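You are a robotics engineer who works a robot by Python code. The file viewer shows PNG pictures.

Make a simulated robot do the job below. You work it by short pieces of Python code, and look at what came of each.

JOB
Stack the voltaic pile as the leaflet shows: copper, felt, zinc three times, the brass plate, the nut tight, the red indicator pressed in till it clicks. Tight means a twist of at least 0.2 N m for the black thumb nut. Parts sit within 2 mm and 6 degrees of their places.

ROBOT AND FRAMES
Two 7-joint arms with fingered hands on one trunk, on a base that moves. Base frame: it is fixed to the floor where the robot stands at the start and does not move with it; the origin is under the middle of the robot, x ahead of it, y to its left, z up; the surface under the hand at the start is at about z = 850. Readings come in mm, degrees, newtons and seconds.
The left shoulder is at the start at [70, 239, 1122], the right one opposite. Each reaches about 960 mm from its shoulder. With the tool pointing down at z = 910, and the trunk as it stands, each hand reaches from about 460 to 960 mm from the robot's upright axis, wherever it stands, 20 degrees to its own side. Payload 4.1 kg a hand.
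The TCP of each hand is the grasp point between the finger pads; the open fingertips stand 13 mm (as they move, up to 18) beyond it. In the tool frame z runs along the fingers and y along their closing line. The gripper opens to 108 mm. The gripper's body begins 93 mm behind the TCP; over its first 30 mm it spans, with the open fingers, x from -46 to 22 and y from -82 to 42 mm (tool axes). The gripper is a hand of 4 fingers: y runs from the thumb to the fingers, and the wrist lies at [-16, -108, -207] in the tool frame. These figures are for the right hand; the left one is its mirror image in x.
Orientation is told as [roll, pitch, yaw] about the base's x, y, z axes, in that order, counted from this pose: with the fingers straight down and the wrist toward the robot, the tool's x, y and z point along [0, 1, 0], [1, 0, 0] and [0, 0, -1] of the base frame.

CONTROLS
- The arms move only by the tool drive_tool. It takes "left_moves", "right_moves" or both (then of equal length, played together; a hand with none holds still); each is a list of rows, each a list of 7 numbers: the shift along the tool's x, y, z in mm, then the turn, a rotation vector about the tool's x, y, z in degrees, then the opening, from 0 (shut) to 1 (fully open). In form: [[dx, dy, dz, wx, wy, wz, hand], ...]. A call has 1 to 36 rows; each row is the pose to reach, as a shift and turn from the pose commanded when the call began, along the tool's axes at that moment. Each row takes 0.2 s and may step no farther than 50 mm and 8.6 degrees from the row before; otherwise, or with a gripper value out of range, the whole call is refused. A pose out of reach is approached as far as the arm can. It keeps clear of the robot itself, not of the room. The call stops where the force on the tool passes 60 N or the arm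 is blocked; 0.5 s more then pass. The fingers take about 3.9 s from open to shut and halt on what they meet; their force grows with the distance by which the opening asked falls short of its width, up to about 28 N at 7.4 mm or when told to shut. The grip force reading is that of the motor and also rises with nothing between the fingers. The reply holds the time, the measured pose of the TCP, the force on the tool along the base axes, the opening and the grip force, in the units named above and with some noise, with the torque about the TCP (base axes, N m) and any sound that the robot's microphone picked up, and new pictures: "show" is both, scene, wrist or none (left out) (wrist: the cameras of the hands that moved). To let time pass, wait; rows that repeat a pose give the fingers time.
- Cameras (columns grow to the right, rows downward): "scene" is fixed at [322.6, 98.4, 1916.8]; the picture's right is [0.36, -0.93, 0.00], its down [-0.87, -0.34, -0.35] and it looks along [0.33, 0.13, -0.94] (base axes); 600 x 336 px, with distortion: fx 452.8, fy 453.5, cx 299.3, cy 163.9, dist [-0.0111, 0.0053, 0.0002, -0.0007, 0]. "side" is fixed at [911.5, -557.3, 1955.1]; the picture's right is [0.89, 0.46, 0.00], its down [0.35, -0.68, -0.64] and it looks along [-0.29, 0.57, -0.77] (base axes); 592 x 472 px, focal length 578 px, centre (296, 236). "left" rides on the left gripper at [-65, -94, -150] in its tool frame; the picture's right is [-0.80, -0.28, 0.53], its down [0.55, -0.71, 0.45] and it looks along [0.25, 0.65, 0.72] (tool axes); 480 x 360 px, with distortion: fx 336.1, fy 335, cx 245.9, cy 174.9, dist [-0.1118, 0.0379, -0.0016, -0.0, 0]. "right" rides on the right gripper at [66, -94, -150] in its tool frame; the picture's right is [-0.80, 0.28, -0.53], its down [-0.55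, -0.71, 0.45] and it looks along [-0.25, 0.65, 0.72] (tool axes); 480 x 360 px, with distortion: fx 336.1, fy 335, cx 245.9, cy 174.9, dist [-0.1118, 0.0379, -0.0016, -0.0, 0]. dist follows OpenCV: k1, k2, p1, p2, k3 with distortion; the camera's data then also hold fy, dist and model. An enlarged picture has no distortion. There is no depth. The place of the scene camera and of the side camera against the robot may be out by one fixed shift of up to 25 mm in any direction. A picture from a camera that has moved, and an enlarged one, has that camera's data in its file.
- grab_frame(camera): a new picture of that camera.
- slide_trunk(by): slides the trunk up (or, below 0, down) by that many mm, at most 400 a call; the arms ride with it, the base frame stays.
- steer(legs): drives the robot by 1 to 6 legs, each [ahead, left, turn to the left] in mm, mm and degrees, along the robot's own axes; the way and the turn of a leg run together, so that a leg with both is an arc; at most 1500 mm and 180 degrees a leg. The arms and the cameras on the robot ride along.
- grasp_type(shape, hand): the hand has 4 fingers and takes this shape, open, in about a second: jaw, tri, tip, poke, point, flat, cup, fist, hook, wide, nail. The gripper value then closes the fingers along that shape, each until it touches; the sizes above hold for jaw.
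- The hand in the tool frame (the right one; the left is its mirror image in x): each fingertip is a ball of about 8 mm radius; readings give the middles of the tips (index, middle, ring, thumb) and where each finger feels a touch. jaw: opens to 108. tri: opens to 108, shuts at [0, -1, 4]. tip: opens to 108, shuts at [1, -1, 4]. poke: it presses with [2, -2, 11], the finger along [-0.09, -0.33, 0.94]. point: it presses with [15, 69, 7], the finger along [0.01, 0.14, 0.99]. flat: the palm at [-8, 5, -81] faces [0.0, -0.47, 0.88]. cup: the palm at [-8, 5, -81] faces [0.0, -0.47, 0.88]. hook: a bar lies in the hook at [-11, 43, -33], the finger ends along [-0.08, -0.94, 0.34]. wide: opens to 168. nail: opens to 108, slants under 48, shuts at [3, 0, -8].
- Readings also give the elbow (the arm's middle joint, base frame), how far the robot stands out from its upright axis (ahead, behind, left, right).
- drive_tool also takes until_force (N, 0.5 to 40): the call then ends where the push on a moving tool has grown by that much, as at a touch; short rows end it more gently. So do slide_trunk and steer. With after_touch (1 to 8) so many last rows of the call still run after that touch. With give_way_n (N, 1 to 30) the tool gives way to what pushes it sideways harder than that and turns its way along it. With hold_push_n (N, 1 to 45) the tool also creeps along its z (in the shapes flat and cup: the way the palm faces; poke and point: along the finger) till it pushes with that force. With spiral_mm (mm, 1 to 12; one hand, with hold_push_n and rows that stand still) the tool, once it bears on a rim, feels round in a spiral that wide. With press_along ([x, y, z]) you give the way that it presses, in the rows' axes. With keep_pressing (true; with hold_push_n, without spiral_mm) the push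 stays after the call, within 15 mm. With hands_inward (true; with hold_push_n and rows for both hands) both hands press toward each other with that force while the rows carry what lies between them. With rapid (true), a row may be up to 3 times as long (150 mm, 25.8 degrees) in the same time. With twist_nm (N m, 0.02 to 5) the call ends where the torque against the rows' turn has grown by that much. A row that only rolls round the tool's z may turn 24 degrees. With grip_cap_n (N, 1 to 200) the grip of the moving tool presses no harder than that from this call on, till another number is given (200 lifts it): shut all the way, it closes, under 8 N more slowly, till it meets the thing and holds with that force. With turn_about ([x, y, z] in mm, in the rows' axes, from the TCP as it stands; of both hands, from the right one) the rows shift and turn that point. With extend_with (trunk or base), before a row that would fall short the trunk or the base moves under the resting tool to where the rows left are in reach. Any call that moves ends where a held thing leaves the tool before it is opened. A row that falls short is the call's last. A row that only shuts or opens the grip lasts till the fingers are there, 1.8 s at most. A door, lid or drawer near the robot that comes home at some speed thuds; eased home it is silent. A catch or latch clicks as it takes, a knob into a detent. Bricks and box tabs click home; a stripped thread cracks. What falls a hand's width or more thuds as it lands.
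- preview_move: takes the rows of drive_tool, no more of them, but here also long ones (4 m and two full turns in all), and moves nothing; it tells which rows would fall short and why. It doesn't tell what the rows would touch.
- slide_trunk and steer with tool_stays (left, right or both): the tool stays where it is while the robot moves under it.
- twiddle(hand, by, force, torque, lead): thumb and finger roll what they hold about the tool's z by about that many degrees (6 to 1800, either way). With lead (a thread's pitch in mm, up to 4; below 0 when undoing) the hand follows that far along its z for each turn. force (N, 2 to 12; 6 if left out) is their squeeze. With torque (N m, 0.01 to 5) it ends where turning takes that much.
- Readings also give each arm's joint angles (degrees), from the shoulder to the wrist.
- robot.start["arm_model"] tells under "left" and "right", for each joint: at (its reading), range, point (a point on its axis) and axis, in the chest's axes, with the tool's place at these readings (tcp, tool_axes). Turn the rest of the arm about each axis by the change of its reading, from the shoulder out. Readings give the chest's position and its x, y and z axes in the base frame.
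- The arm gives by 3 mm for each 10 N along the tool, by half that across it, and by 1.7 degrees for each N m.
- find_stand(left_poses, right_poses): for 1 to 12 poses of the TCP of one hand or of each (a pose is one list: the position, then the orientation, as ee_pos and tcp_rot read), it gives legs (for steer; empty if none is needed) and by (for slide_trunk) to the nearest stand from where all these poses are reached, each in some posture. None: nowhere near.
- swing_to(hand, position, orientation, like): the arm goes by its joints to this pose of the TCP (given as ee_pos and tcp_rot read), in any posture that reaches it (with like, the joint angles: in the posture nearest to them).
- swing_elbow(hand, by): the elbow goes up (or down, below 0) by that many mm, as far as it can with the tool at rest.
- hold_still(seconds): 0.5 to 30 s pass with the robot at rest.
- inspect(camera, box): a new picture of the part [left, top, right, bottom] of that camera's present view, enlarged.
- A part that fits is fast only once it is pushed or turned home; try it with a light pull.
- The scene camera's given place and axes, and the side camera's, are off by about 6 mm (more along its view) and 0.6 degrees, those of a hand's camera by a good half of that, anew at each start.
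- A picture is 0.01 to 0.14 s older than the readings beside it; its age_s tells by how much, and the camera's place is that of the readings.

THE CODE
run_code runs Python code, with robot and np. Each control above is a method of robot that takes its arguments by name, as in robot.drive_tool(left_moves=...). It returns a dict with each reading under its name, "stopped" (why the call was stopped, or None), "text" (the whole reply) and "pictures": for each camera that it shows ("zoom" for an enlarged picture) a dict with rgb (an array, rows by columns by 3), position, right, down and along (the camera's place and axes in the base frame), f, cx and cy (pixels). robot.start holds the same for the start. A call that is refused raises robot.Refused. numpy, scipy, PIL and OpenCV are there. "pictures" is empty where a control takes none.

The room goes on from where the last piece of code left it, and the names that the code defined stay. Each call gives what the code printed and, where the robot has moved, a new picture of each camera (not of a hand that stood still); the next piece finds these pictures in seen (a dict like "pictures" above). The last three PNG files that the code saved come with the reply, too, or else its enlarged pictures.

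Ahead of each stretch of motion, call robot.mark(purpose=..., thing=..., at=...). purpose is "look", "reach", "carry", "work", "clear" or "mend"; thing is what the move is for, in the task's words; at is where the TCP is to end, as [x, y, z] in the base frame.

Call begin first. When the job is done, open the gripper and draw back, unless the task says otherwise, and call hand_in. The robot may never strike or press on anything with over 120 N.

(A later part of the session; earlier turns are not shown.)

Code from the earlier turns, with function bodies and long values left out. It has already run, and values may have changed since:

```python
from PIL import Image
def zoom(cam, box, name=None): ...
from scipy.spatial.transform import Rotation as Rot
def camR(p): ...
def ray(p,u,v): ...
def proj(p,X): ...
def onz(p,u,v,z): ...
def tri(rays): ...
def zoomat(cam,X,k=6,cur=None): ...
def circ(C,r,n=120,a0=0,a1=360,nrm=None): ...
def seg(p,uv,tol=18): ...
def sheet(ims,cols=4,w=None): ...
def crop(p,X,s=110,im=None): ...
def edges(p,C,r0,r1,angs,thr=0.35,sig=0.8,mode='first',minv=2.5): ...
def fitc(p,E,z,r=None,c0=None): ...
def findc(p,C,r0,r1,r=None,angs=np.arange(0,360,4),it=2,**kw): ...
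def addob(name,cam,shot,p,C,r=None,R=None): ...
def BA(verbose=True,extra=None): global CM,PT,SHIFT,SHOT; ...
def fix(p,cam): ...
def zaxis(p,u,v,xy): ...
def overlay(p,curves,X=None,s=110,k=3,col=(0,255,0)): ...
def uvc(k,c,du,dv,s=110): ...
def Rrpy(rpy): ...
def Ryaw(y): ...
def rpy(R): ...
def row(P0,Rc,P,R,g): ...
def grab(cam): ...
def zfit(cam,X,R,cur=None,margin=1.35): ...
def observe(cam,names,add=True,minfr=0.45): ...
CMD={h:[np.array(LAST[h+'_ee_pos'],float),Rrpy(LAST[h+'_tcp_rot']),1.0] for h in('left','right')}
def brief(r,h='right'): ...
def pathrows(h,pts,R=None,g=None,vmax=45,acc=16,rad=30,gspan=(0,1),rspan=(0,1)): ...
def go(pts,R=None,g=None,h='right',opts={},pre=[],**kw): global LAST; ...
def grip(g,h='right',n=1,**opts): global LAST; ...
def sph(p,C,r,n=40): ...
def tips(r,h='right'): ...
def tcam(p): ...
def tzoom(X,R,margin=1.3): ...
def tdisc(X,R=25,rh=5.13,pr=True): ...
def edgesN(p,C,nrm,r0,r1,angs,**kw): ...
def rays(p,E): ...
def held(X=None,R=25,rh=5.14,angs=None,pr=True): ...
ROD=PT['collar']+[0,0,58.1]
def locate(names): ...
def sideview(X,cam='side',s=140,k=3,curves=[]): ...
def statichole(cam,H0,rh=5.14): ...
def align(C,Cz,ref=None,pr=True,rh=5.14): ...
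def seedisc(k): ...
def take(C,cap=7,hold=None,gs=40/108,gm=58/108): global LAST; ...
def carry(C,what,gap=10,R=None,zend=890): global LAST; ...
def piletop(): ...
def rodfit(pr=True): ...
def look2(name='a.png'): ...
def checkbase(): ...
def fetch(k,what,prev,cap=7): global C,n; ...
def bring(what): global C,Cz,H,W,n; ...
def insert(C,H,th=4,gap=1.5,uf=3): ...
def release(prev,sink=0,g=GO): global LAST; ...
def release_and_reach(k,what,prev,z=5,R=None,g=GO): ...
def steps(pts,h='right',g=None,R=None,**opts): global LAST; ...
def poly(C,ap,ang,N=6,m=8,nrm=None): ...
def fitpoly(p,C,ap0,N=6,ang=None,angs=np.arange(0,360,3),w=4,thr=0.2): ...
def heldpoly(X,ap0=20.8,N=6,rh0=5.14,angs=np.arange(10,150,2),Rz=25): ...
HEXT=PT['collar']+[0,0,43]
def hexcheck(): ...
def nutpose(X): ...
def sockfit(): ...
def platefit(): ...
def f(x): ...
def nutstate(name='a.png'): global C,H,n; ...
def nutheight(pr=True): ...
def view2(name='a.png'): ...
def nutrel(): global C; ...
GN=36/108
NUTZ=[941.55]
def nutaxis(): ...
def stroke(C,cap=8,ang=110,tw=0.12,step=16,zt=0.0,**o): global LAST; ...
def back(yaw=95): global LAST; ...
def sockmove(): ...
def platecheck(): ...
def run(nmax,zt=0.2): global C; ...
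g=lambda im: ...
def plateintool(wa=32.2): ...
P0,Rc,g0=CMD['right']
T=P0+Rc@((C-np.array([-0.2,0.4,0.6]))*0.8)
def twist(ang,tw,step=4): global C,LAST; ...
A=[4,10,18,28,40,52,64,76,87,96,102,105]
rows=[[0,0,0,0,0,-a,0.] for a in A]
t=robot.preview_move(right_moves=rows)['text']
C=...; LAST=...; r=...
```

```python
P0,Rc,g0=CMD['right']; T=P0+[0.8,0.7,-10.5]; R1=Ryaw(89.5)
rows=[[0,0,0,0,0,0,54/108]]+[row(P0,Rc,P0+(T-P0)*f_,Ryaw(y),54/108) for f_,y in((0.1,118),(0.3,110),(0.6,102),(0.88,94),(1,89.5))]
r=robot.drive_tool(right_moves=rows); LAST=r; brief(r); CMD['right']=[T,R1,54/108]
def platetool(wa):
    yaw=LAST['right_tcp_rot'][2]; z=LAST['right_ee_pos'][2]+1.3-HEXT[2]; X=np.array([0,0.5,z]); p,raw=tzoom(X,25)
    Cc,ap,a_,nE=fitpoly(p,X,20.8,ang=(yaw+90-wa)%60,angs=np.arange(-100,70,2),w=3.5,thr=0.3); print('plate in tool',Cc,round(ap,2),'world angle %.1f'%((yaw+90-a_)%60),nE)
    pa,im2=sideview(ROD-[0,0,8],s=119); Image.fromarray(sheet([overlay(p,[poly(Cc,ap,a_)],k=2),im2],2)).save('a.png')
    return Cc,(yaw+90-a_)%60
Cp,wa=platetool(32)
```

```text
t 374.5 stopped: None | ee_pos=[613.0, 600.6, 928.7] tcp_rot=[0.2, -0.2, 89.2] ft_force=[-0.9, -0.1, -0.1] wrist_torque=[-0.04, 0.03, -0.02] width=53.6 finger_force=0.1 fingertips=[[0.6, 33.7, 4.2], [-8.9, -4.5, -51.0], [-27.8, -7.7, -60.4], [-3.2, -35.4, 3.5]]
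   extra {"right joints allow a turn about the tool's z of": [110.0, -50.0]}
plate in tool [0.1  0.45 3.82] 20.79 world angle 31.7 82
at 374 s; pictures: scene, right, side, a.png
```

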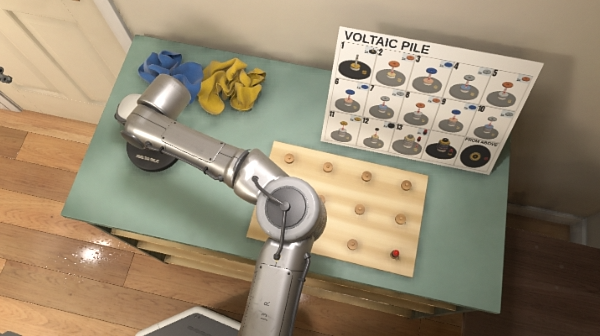

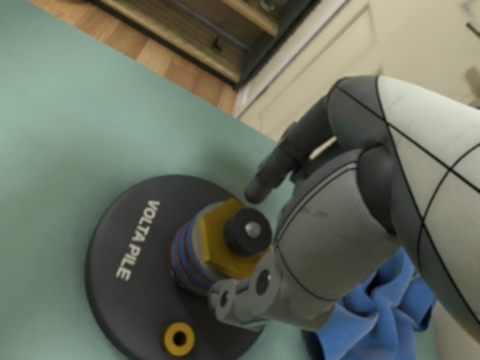

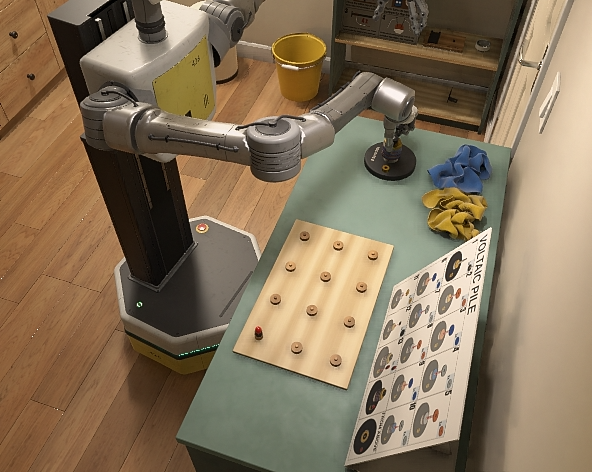

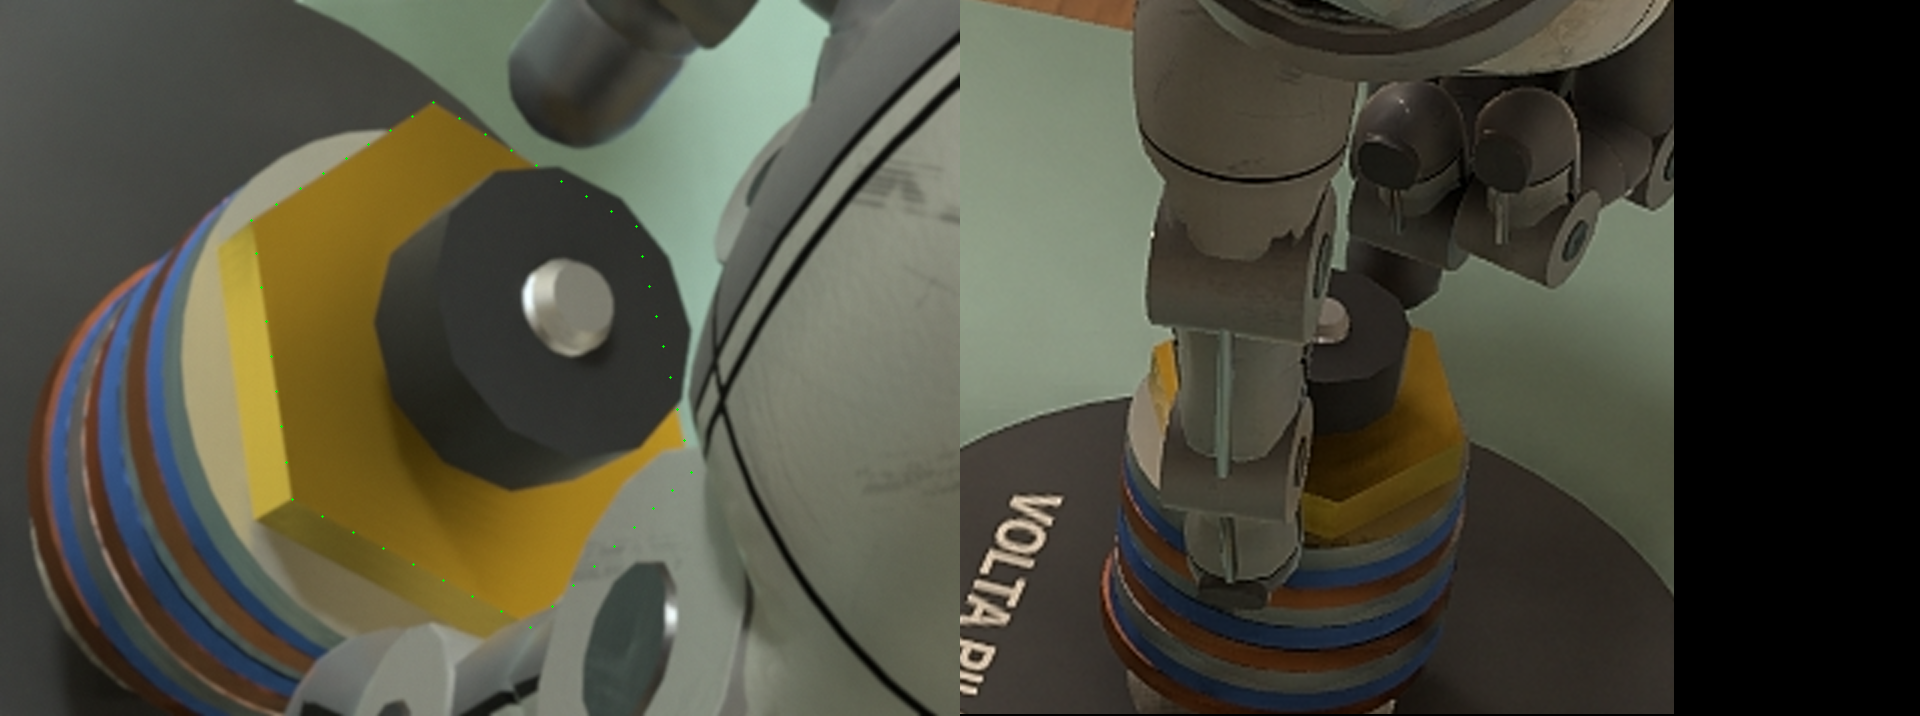

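```python
P0,Rc,g0=CMD['right']; T=P0+Rc@((Cp-[-1,0.0,2.4])*0.8)
r=robot.drive_tool(right_moves=[row(P0,Rc,T,Rc,48/108),row(P0,Rc,T,Rc,30/108),row(P0,Rc,T,Rc,30/108)],grip_cap_n=7); LAST=r; brief(r); CMD['right']=[T,Rc,30/108]
r=robot.drive_tool(right_moves=[[0,0,0,0,0,a,30/108] for a in (-2,-5,-8.5,-11)],twist_nm=0.2); LAST=r; brief(r); CMD['right'][1]=Ryaw(100.5) if not r['stopped'] else Rrpy(r['right_tcp_rot'])
Cp,wa=platetool(40); print(sockmove())
```

```text
t 376.1 stopped: None | ee_pos=[614.3, 598.9, 928.1] tcp_rot=[-0.2, -0.3, 89.1] ft_force=[2.1, 1.1, 2.1] wrist_torque=[-0.01, -0.04, 0.01] width=43.5 finger_force=6.8 fingertips=[[-0.8, 28.9, 3.9], [-8.8, -4.1, -59.1], [-27.1, -8.7, -66.5], [-2.2, -29.5, 3.0]]
   extra {'left_mean force': [-0.05, -0.18, 0.12], 'right_mean force': [1.62, 1.13, 0.6], 'right_touch': [[2.7, 24.3, 4.5], None, None, [-0.2, -24.1, 3.5]], "right joints allow a turn about the tool's z of": [120.0, -50.0]}
t 377.4 stopped: None | ee_pos=[612.4, 600.7, 927.3] tcp_rot=[0.0, -0.2, 100.3] ft_force=[0.8, 1.0, 2.1] wrist_torque=[0.01, 0.0, 0.06] width=40.0 finger_force=7.2 fingertips=[[0.0, 27.9, 4.5], [-9.1, -2.8, -63.0], [-27.0, -4.2, -71.5], [-2.2, -29.5, 3.0]]
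   extra {'right_touch': [[-1.4, 22.6, 5.6], None, None, [-0.1, -23.3, 3.0]], "right joints allow a turn about the tool's z of": [120.0, -40.0]}
plate in tool [-0.01 -0.66  2.42] 20.63 world angle 32.3 75
[-0.05 -0.14]
at 377 s; pictures: scene, right, side, a.png
```

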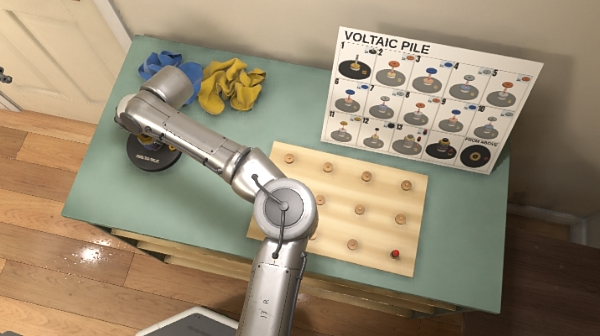

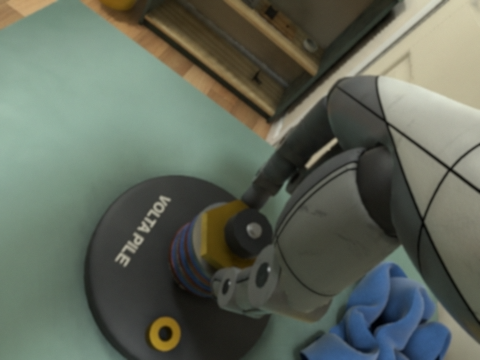

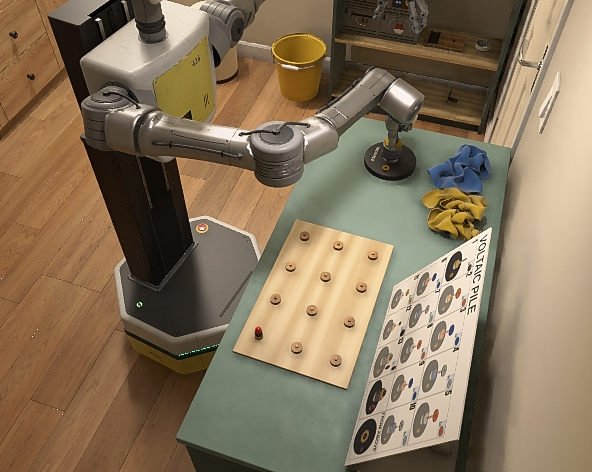

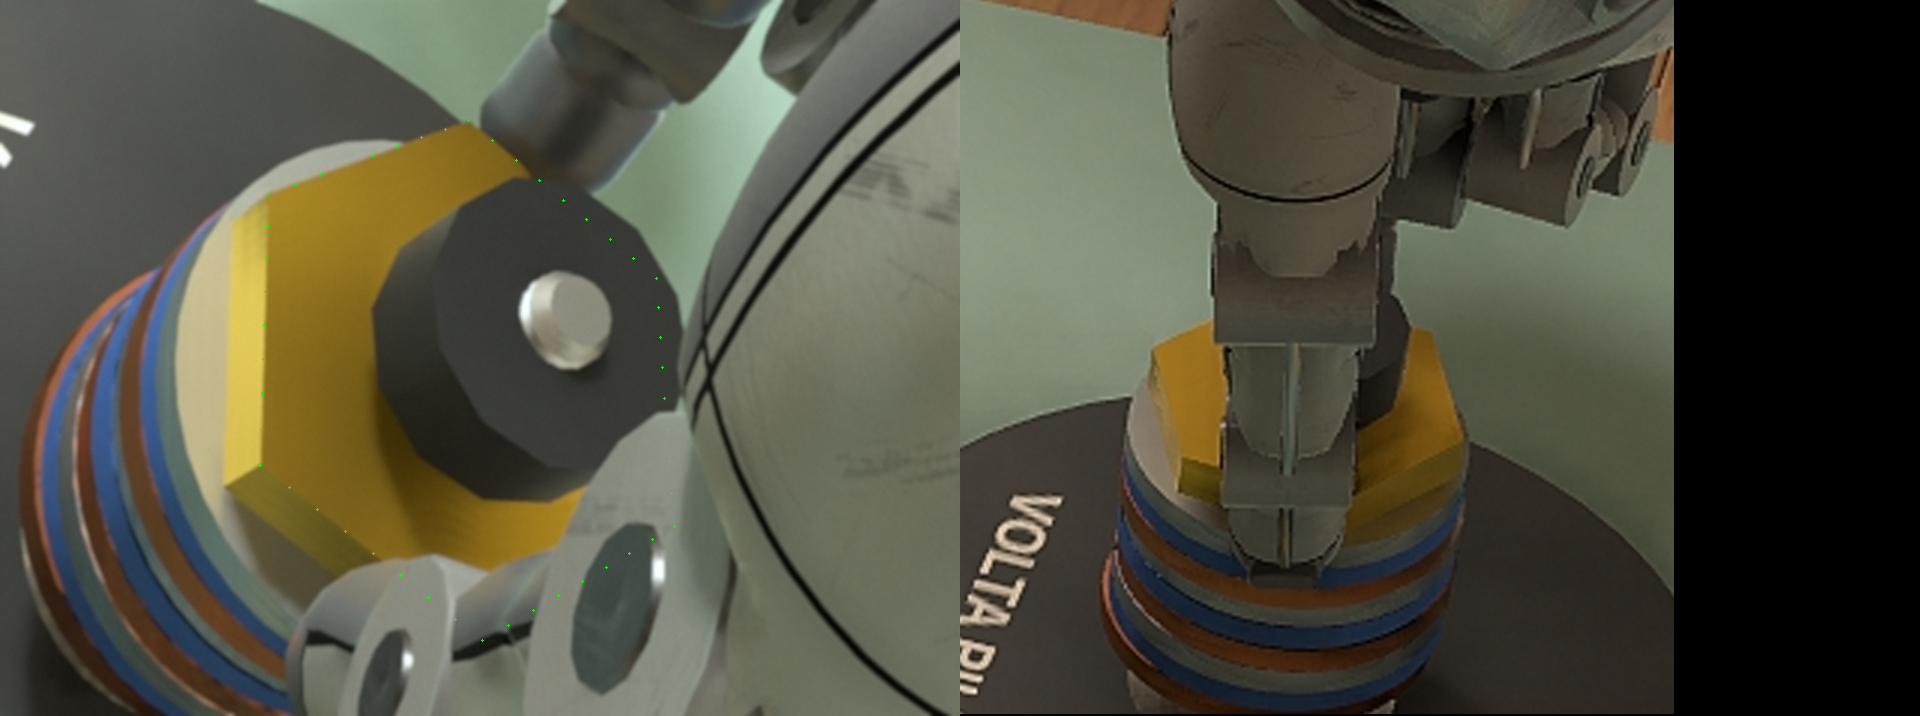

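```python
P0,Rc,g0=CMD['right']; T=P0+[0.5,0.3,0.5]; R1=Ryaw(73)
rows=[[0,0,0,0,0,0,52/108]]+[row(P0,Rc,P0+(T-P0)*f_,Ryaw(y),52/108) for f_,y in((0.3,94),(0.6,86),(0.9,78),(1,73))]+[row(P0,Rc,T,R1,25/108)]*2
r=robot.drive_tool(right_moves=rows,grip_cap_n=10); LAST=r; brief(r); CMD['right']=[T,R1,25/108]
Cp,wa=platetool(32)
d=min(14,41.5-wa+2)
r=robot.drive_tool(right_moves=[[0,0,0,0,0,-float(a),25/108] for a in np.array([0.18,0.45,0.78,1])*d],twist_nm=0.22); LAST=r; brief(r); CMD['right'][1]=Ryaw(73+d) if not r['stopped'] else Rrpy(r['right_tcp_rot'])
if r['stopped']: CMD['right'][0]=np.array(r['right_ee_pos'],float)
Cp,wa=platetool(40); print(sockmove())
```

```text
t 381.1 stopped: None | ee_pos=[613.8, 599.7, 928.9] tcp_rot=[-0.2, 0.0, 72.6] ft_force=[0.5, 0.0, -0.4] wrist_torque=[-0.03, -0.05, -0.05] width=37.4 finger_force=10.4 fingertips=[[0.8, 26.1, 3.9], [-8.9, -3.0, -59.5], [-27.0, -7.0, -67.7], [-2.6, -27.9, 1.7]]
   extra {'left_mean force': [0.12, 0.21, -0.22], 'right_mean force': [0.63, 0.75, -0.13], 'right_touch': [[0.6, 20.9, 3.9], None, None, [-4.0, -21.8, 4.3]], "right joints allow a turn about the tool's z of": [100.0, -70.0]}
plate in tool [ 0.24 -0.21  4.02] 20.82 world angle 32.5 74
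t 382.4 stopped: None | ee_pos=[613.7, 600.1, 928.7] tcp_rot=[0.2, -0.2, 83.3] ft_force=[-1.1, -1.3, 1.5] wrist_torque=[-0.03, 0.01, -0.18] width=37.3 finger_force=10.1 fingertips=[[0.8, 26.1, 3.9], [-8.6, -1.8, -63.0], [-28.6, -4.3, -71.1], [-2.6, -27.9, 1.7]]
   extra {'right_touch': [[0.5, 21.0, 3.8], None, None, [-2.7, -22.5, 4.7]], "right joints allow a turn about the tool's z of": [110.0, -50.0]}
plate in tool [ 0.16 -0.57  3.82] 20.8 world angle 41.1 74
[-0.04 -0.14]
at 382 s; pictures: scene, right, side, a.png
```

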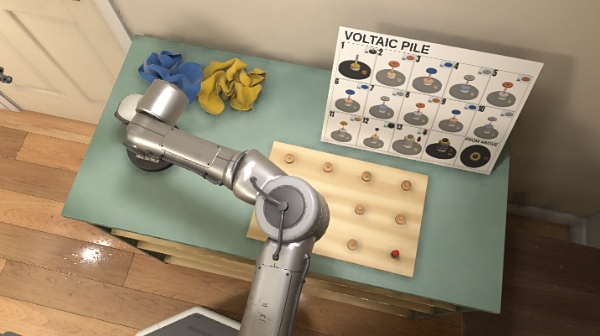

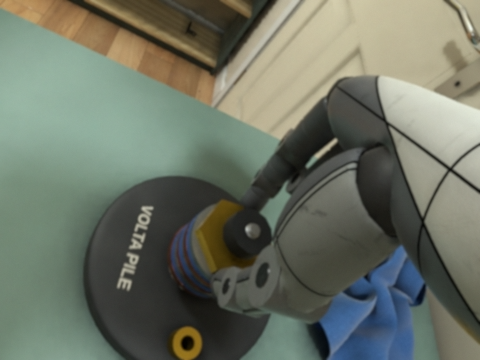

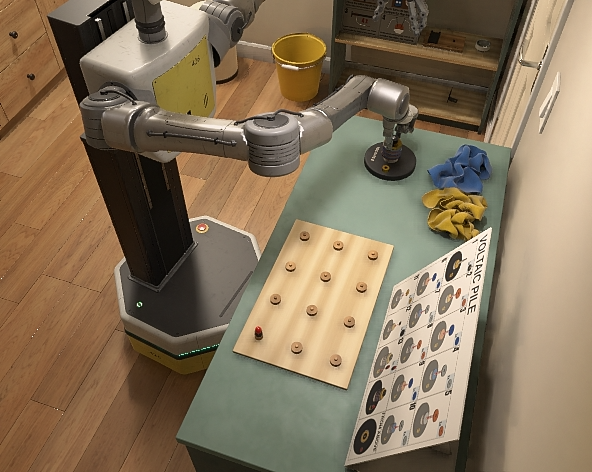

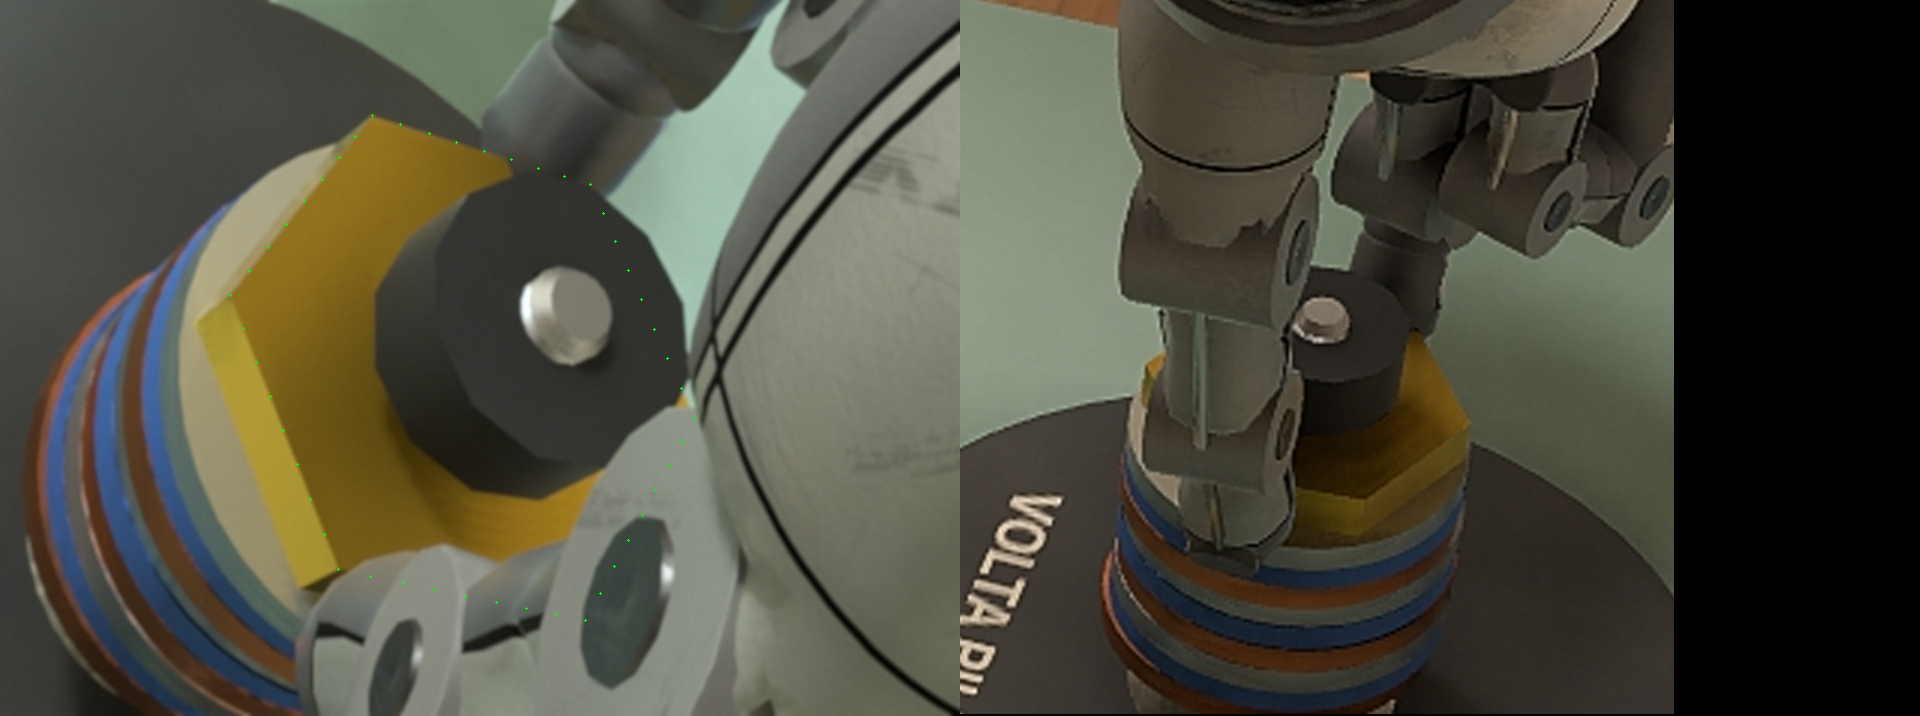

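```python
robot.mark(purpose='work',thing='black thumb nut',at=[613,598,939])
P0,Rc,g0=CMD['right']; T=P0+[0,0,10.3]; R1=Ryaw(122)
rows=[[0,0,0,0,0,0,50/108],row(P0,Rc,P0+(T-P0)*0.5,Ryaw(86),50/108),row(P0,Rc,T,Ryaw(93),48/108)]+[row(P0,Rc,T,Ryaw(y),g/108) for y,g in((105,43),(116,38),(122,36))]
r=robot.drive_tool(right_moves=rows); LAST=r; brief(r); CMD['right']=[T,R1,GN]
C,wa,im=nutaxis(); plateintool(41)
if np.linalg.norm(C)<4:
    P0,Rc,g0=CMD['right']; T=P0+Rc@((C-np.array([-0.2,0.3,0.6]))*0.8)
    r=robot.drive_tool(right_moves=[row(P0,Rc,T,Rc,30/108),row(P0,Rc,T,Rc,0),row(P0,Rc,T,Rc,0)],grip_cap_n=28); LAST=r; brief(r); CMD['right']=[T,Rc,0.]
    C,wa,im=nutaxis()
view2()
```

```text
t 384.9 stopped: None | ee_pos=[613.0, 598.6, 939.2] tcp_rot=[-0.1, -0.2, 121.7] ft_force=[0.6, -0.4, -0.2] wrist_torque=[0.0, 0.02, -0.03] width=36.6 finger_force=0.0 fingertips=[[-0.8, 24.9, 4.1], [-9.5, -3.9, -49.2], [-27.3, -8.2, -59.2], [-1.4, -26.2, 2.8]]
   extra {"right joints allow a turn about the tool's z of": [140.0, -20.0]}
nut axis [-1.3   0.1   0.52] ap 12.65 world angle 15.7 127
plate in tool [-0.47 -0.28 12.92] 20.65 world angle 40.7 76
t 386.6 stopped: None | ee_pos=[614.5, 599.3, 938.2] tcp_rot=[-0.2, -0.2, 121.7] ft_force=[1.9, 1.3, 0.2] wrist_torque=[-0.02, -0.03, -0.03] width=24.0 finger_force=28.0 fingertips=[[2.2, 15.5, 2.8], [-8.8, -3.9, -60.4], [-27.1, -6.0, -68.6], [0.4, -18.6, 2.2]]
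   extra {'left_mean force': [-0.05, 0.04, -0.02], 'right_mean force': [1.12, 0.96, -0.09], 'right_touch': [[1.8, 12.1, 3.2], None, None, [-0.5, -11.6, 1.6]], "right joints allow a turn about the tool's z of": [140.0, -20.0]}
nut axis [ 2.43 -0.38 -0.48] ap 12.52 world angle 15.8 105
at 387 s; pictures: scene, right, side, a.png
```

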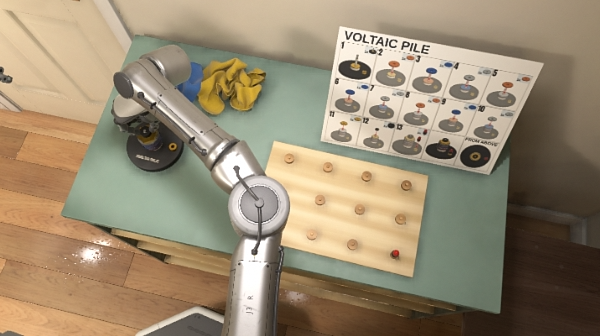

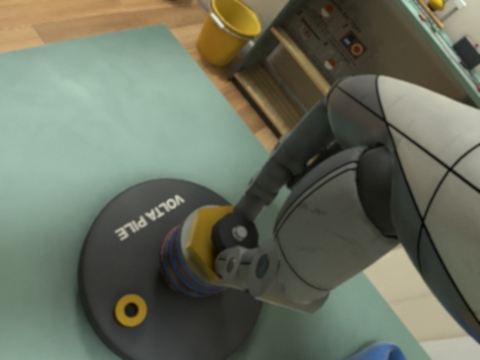

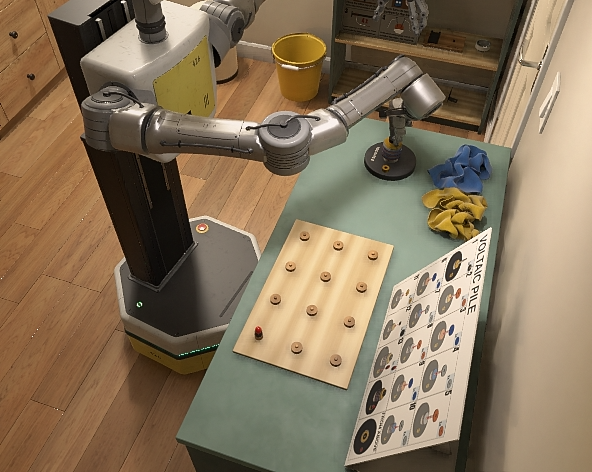

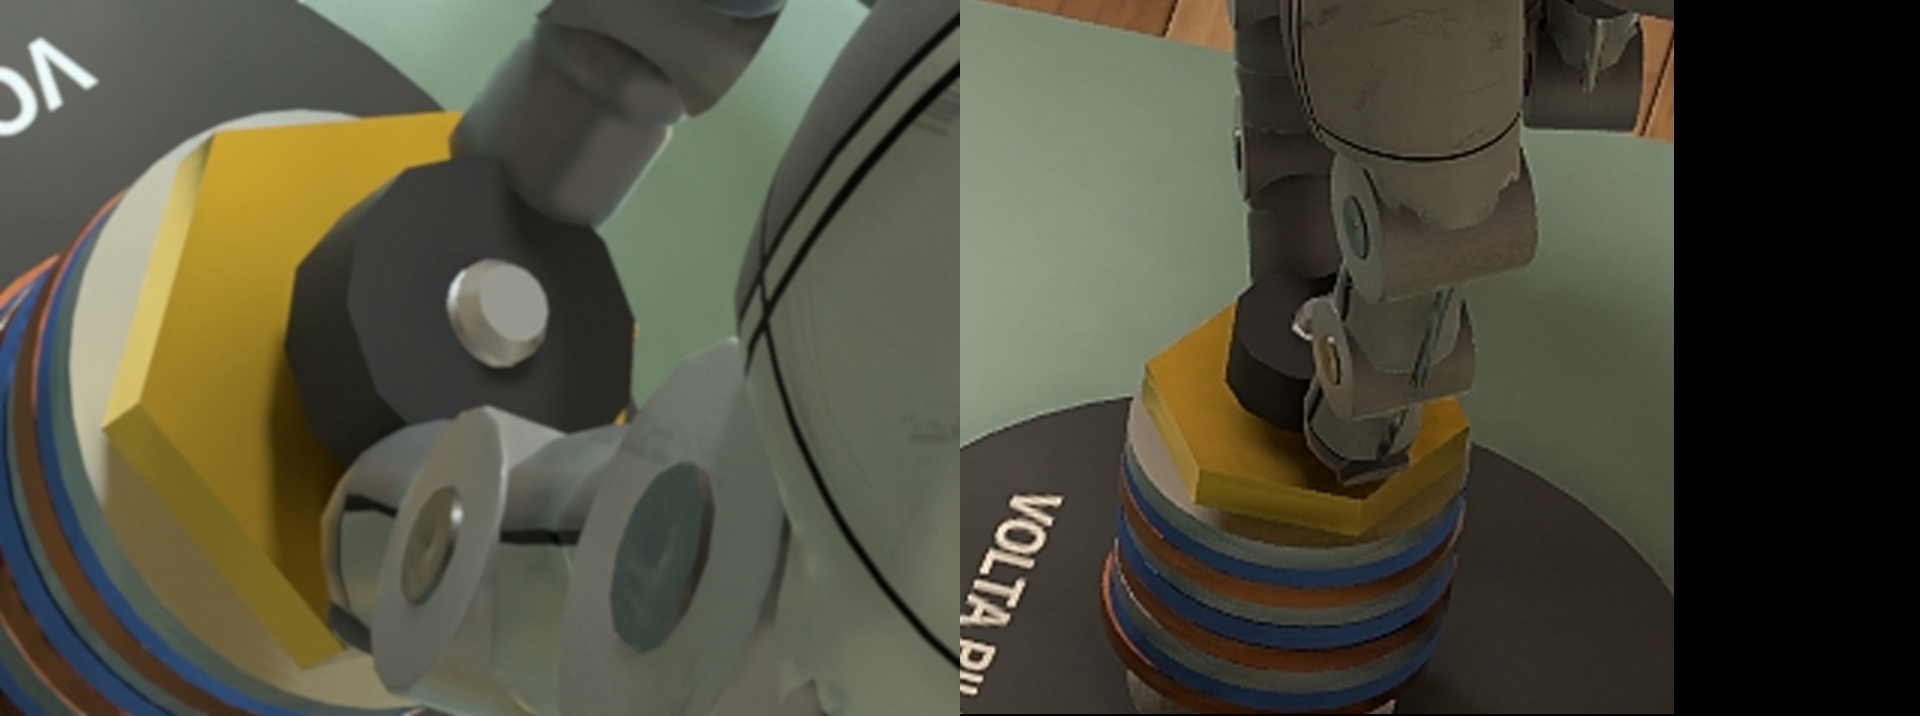

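```python
def twist2(A,ax,tw,shift=(0,0,0)):
    global LAST,C
    P0,Rc,g0=CMD['right']; ax=np.array(ax,float); rows=[]
    for i,a in enumerate(A):
        Rz=Rot.from_euler('z',a,degrees=True).as_matrix(); d=np.array(shift)*min(1,(i+1)/3)+ax-Rz@ax
        rows.append([*map(float,d),0,0,float(a),0.])
    r=robot.drive_tool(right_moves=rows,twist_nm=tw); LAST=r; brief(r)
    CMD['right']=[P0+Rc@d,Rc@Rz,0.] if not r['stopped'] else [np.array(r['right_ee_pos'],float),Rrpy(r['right_tcp_rot']),0.]
    C,wa,im=nutaxis(); plateintool(37); platecheck(); print('socket',sockmove()); view2()
twist2(np.cumsum([3,6]+[8.4]*11+[6,4]),[1.3,-0.4,0],0.38,shift=(1.1,0,0.2))
```

```text
t 390.4 stopped: None | ee_pos=[613.9, 596.6, 938.4] tcp_rot=[0.3, -0.3, 10.8] ft_force=[1.8, -0.9, 0.0] wrist_torque=[0.0, -0.01, 0.21] width=22.4 finger_force=27.8 fingertips=[[3.9, 17.1, 4.1], [-9.2, -2.8, -63.3], [-27.4, -3.9, -71.0], [0.2, -17.1, 2.2]]
   extra {'right_touch': [[2.2, 13.5, 4.0], None, None, [0.8, -12.6, 1.7]], "right joints allow a turn about the tool's z of": [40.0, -130.0]}
nut axis [ 2.47 -0.33 -0.28] ap 12.55 world angle 3.1 107
plate in tool [ 3.64 -1.54 12.12] 20.47 world angle 36.7 82
plate [-0.42 -0.58] 35.4 58
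socket [-0.08 -0.15]
at 390 s; pictures: scene, right, side, a.png
```

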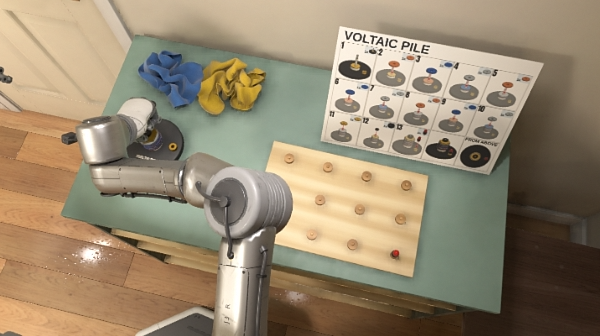

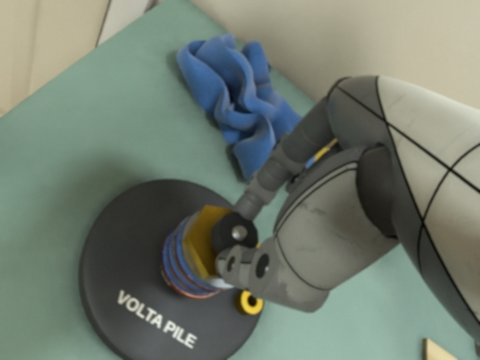

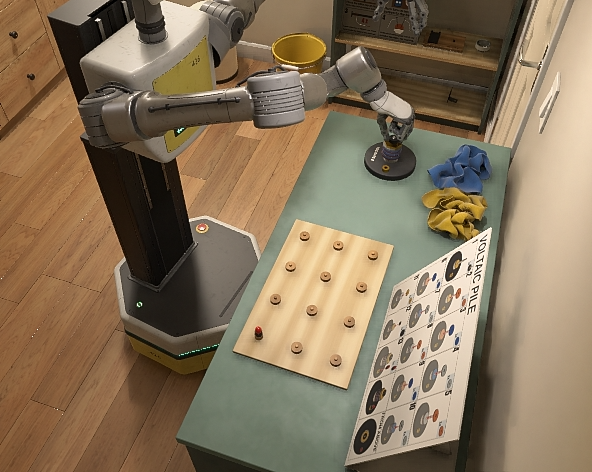

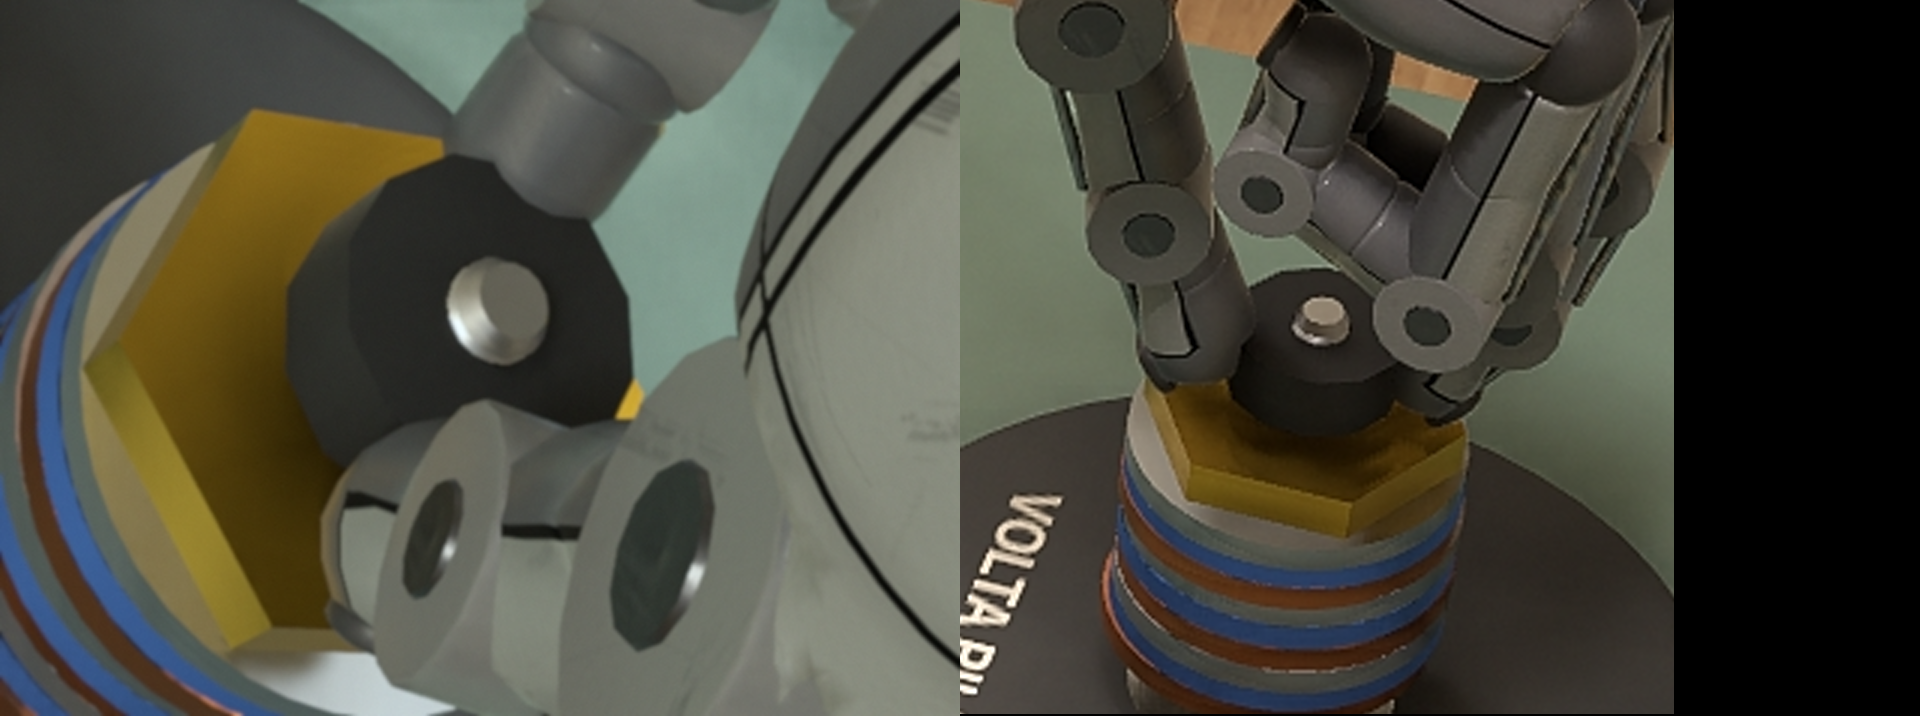

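```python
twist2(np.cumsum([3,6,8,8,6,3]),[2.4,-0.4,0],0.18)
```

```text
t 392.1 stopped: None | ee_pos=[611.0, 592.4, 937.7] tcp_rot=[0.0, 0.1, -23.3] ft_force=[-1.3, -10.4, 0.3] wrist_torque=[0.0, -0.03, 0.28] width=21.3 finger_force=28.1 fingertips=[[2.0, 16.0, 2.0], [-9.2, -2.8, -63.3], [-27.4, -3.9, -71.0], [0.2, -17.1, 2.2]]
   extra {'right_touch': [[2.8, 11.7, 3.0], None, None, [1.4, -12.0, 2.2]], "right joints allow a turn about the tool's z of": [0.0, -160.0]}
nut axis [-0.28  0.37 -0.98] ap 10.96 world angle 0.5 30
plate in tool [-2.03  1.32 11.42] 19.53 world angle 43.7 39
plate [-0.48 -0.31] 33.5 48
socket [-0.11 -0.13]
at 392 s; pictures: scene, right, side, a.png
```

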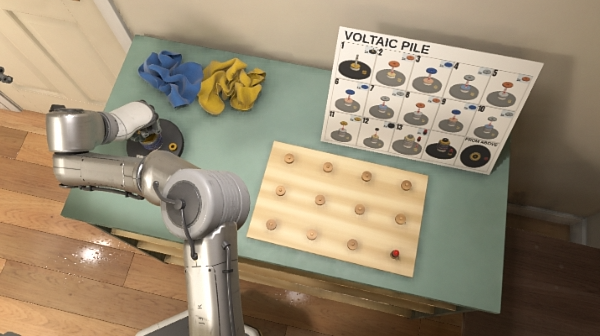

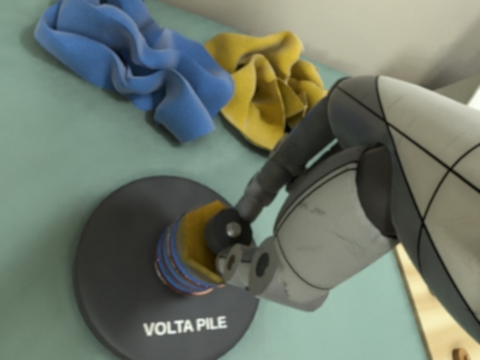

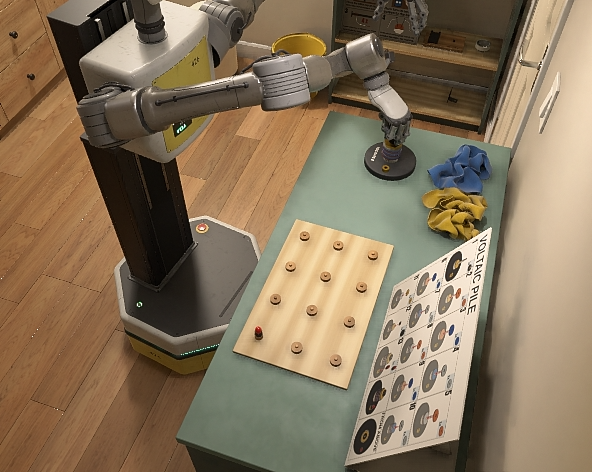

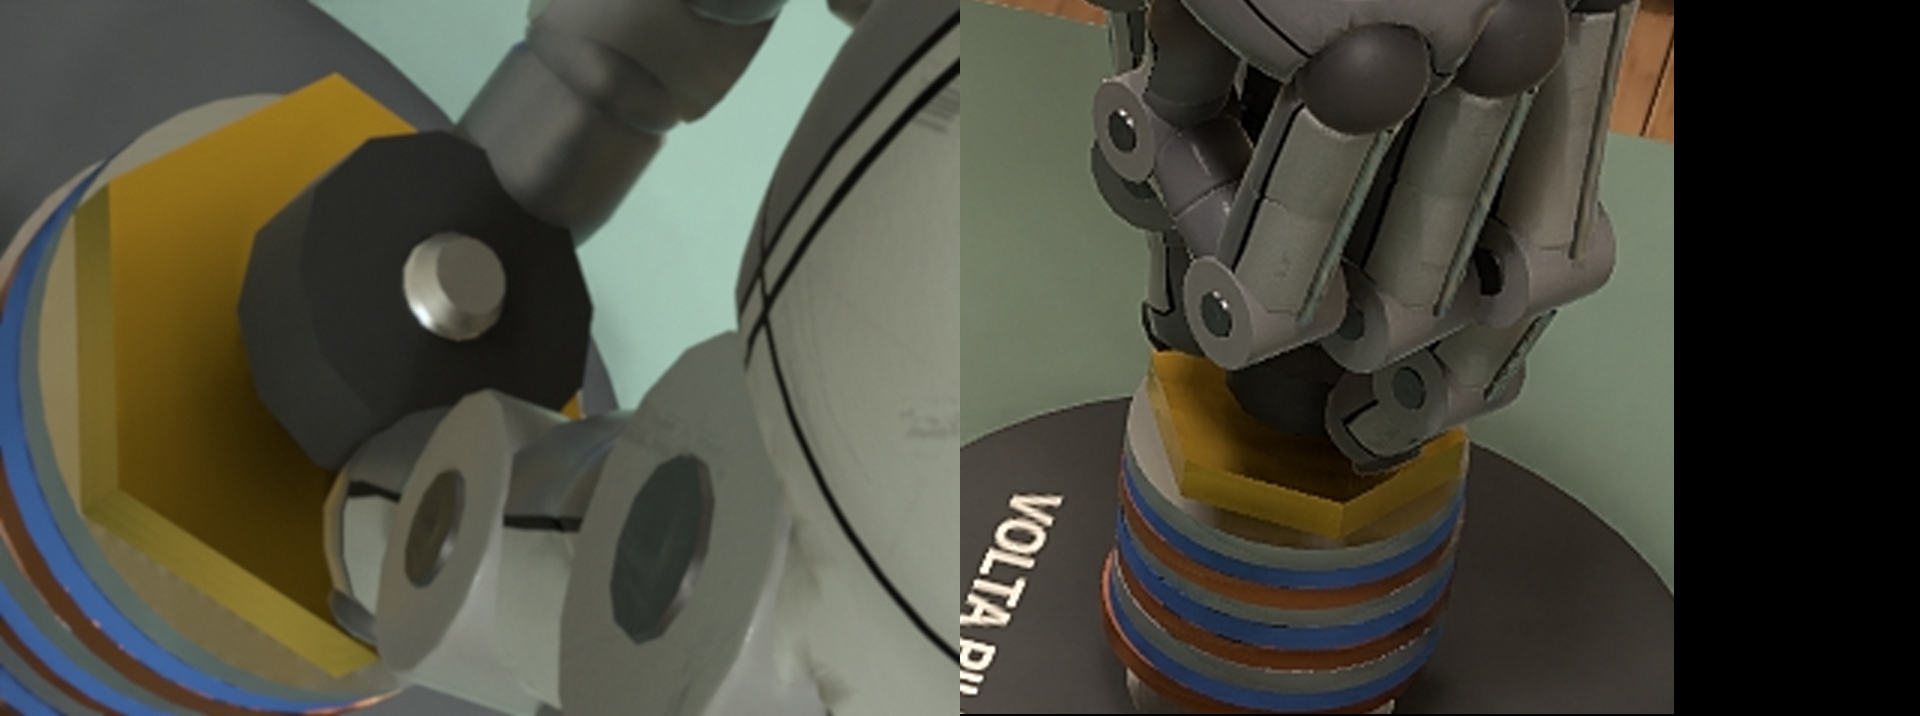

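```python
T=[];F=[]
for i in range(8):
    r=robot.grab_frame(camera='right')
    if 'right_wrist_torque' in r: T.append(r['right_wrist_torque']); F.append(r['right_ft_force'])
print(r['text'][:600]); print(np.array(T)); print(np.mean(T,0) if T else None, np.mean(F,0) if F else None)
view2()
```

```text
taken
[]
None None
at 392 s; pictures: a.png
```

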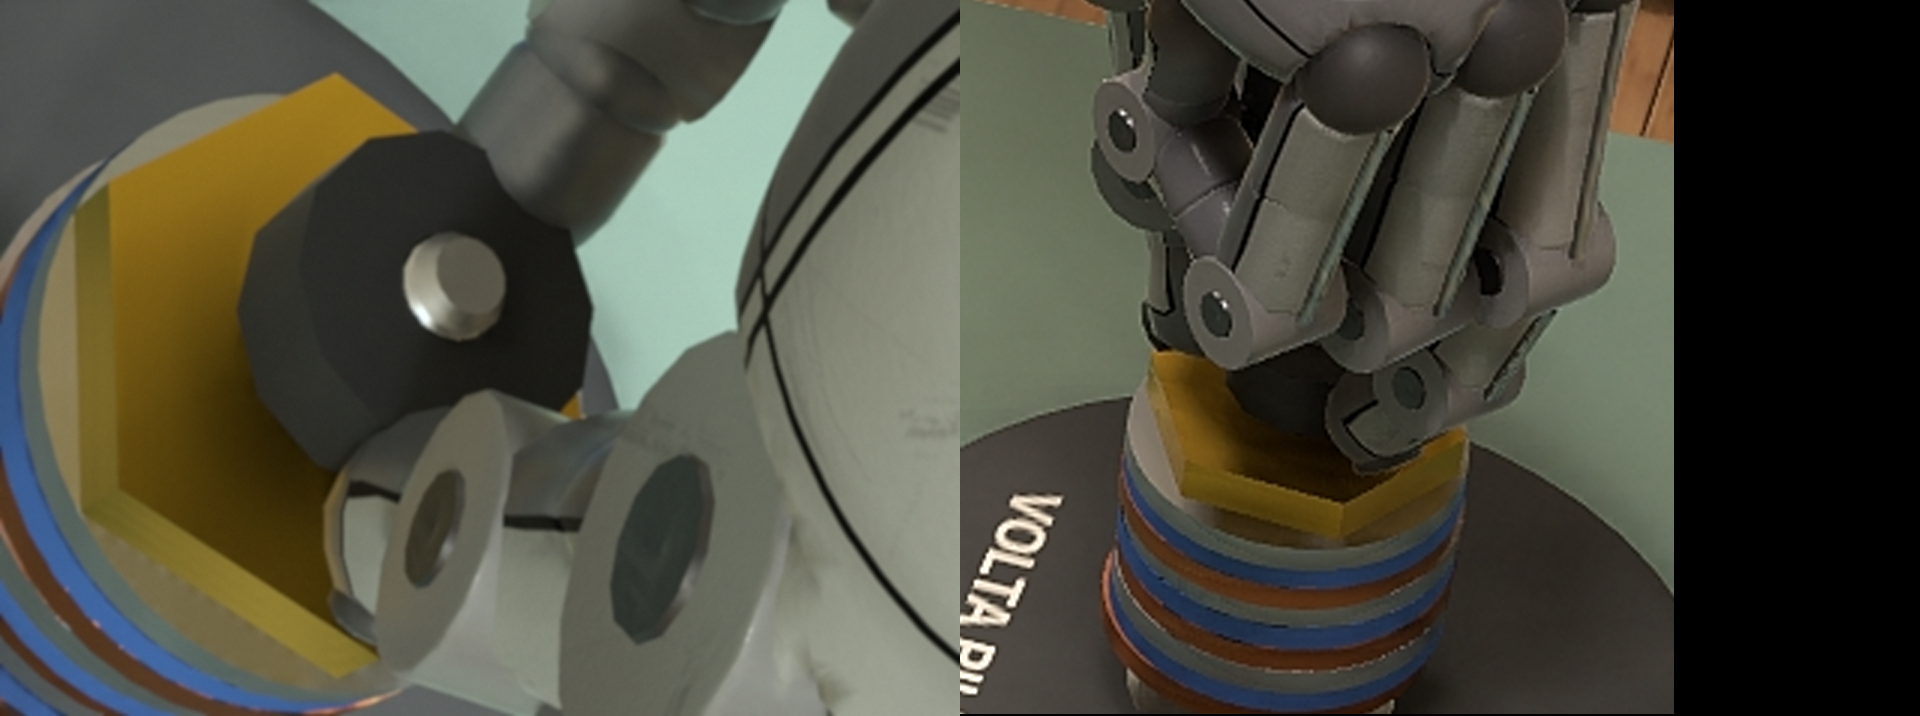

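```python
robot.mark(purpose='work',thing='black thumb nut',at=[611.4,596.9,937.4])
r=robot.hold_still(seconds=0.5); LAST=r; brief(r)
release('black thumb nut',0,46/108)
C,wa,im=nutaxis(); plateintool(37); platecheck(); print('socket',sockmove()); view2(); Image.fromarray(im).save('b.png')
```

```text
t 392.6 stopped: None | ee_pos=[610.9, 592.5, 937.6] tcp_rot=[0.0, 0.0, -23.3] ft_force=[-1.2, -11.8, 0.3] wrist_torque=[-0.06, -0.05, 0.27] width=21.4 finger_force=27.3 fingertips=[[2.0, 16.0, 2.0], [-9.2, -2.8, -63.3], [-27.4, -3.9, -71.0], [0.2, -16.6, 1.3]]
   extra {'left_mean force': [-0.02, -0.05, 0.48], 'right_mean force': [-1.78, -12.11, -0.28], 'right_touch': [[2.2, 11.6, 3.2], None, None, [1.6, -11.9, 1.7]]}
t 395.4 stopped: None | ee_pos=[610.2, 591.4, 938.0] tcp_rot=[-0.4, 0.0, -22.7] ft_force=[0.8, 0.4, 0.1] wrist_torque=[0.01, -0.01, -0.02] width=44.6 finger_force=0.1 fingertips=[[-0.4, 30.8, 5.6], [-9.3, -4.7, -52.1], [-26.3, -8.2, -60.0], [-3.3, -30.8, 2.5]]
   extra {'left_mean force': [0.28, 0.0, -0.09], 'right_mean force': [-0.16, -0.58, 0.28], "right joints allow a turn about the tool's z of": [10.0, -170.0]}
nut axis [ 7.29 -0.54 -0.68] ap 12.48 world angle 13.7 82
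plate in tool [ 8.23 -1.99 11.72] 20.51 world angle 32.7 83
plate [-0.51 -0.36] 32.9 59
socket [-0.14 -0.08]
at 395 s; pictures: scene, right, side, a.png, b.png
```

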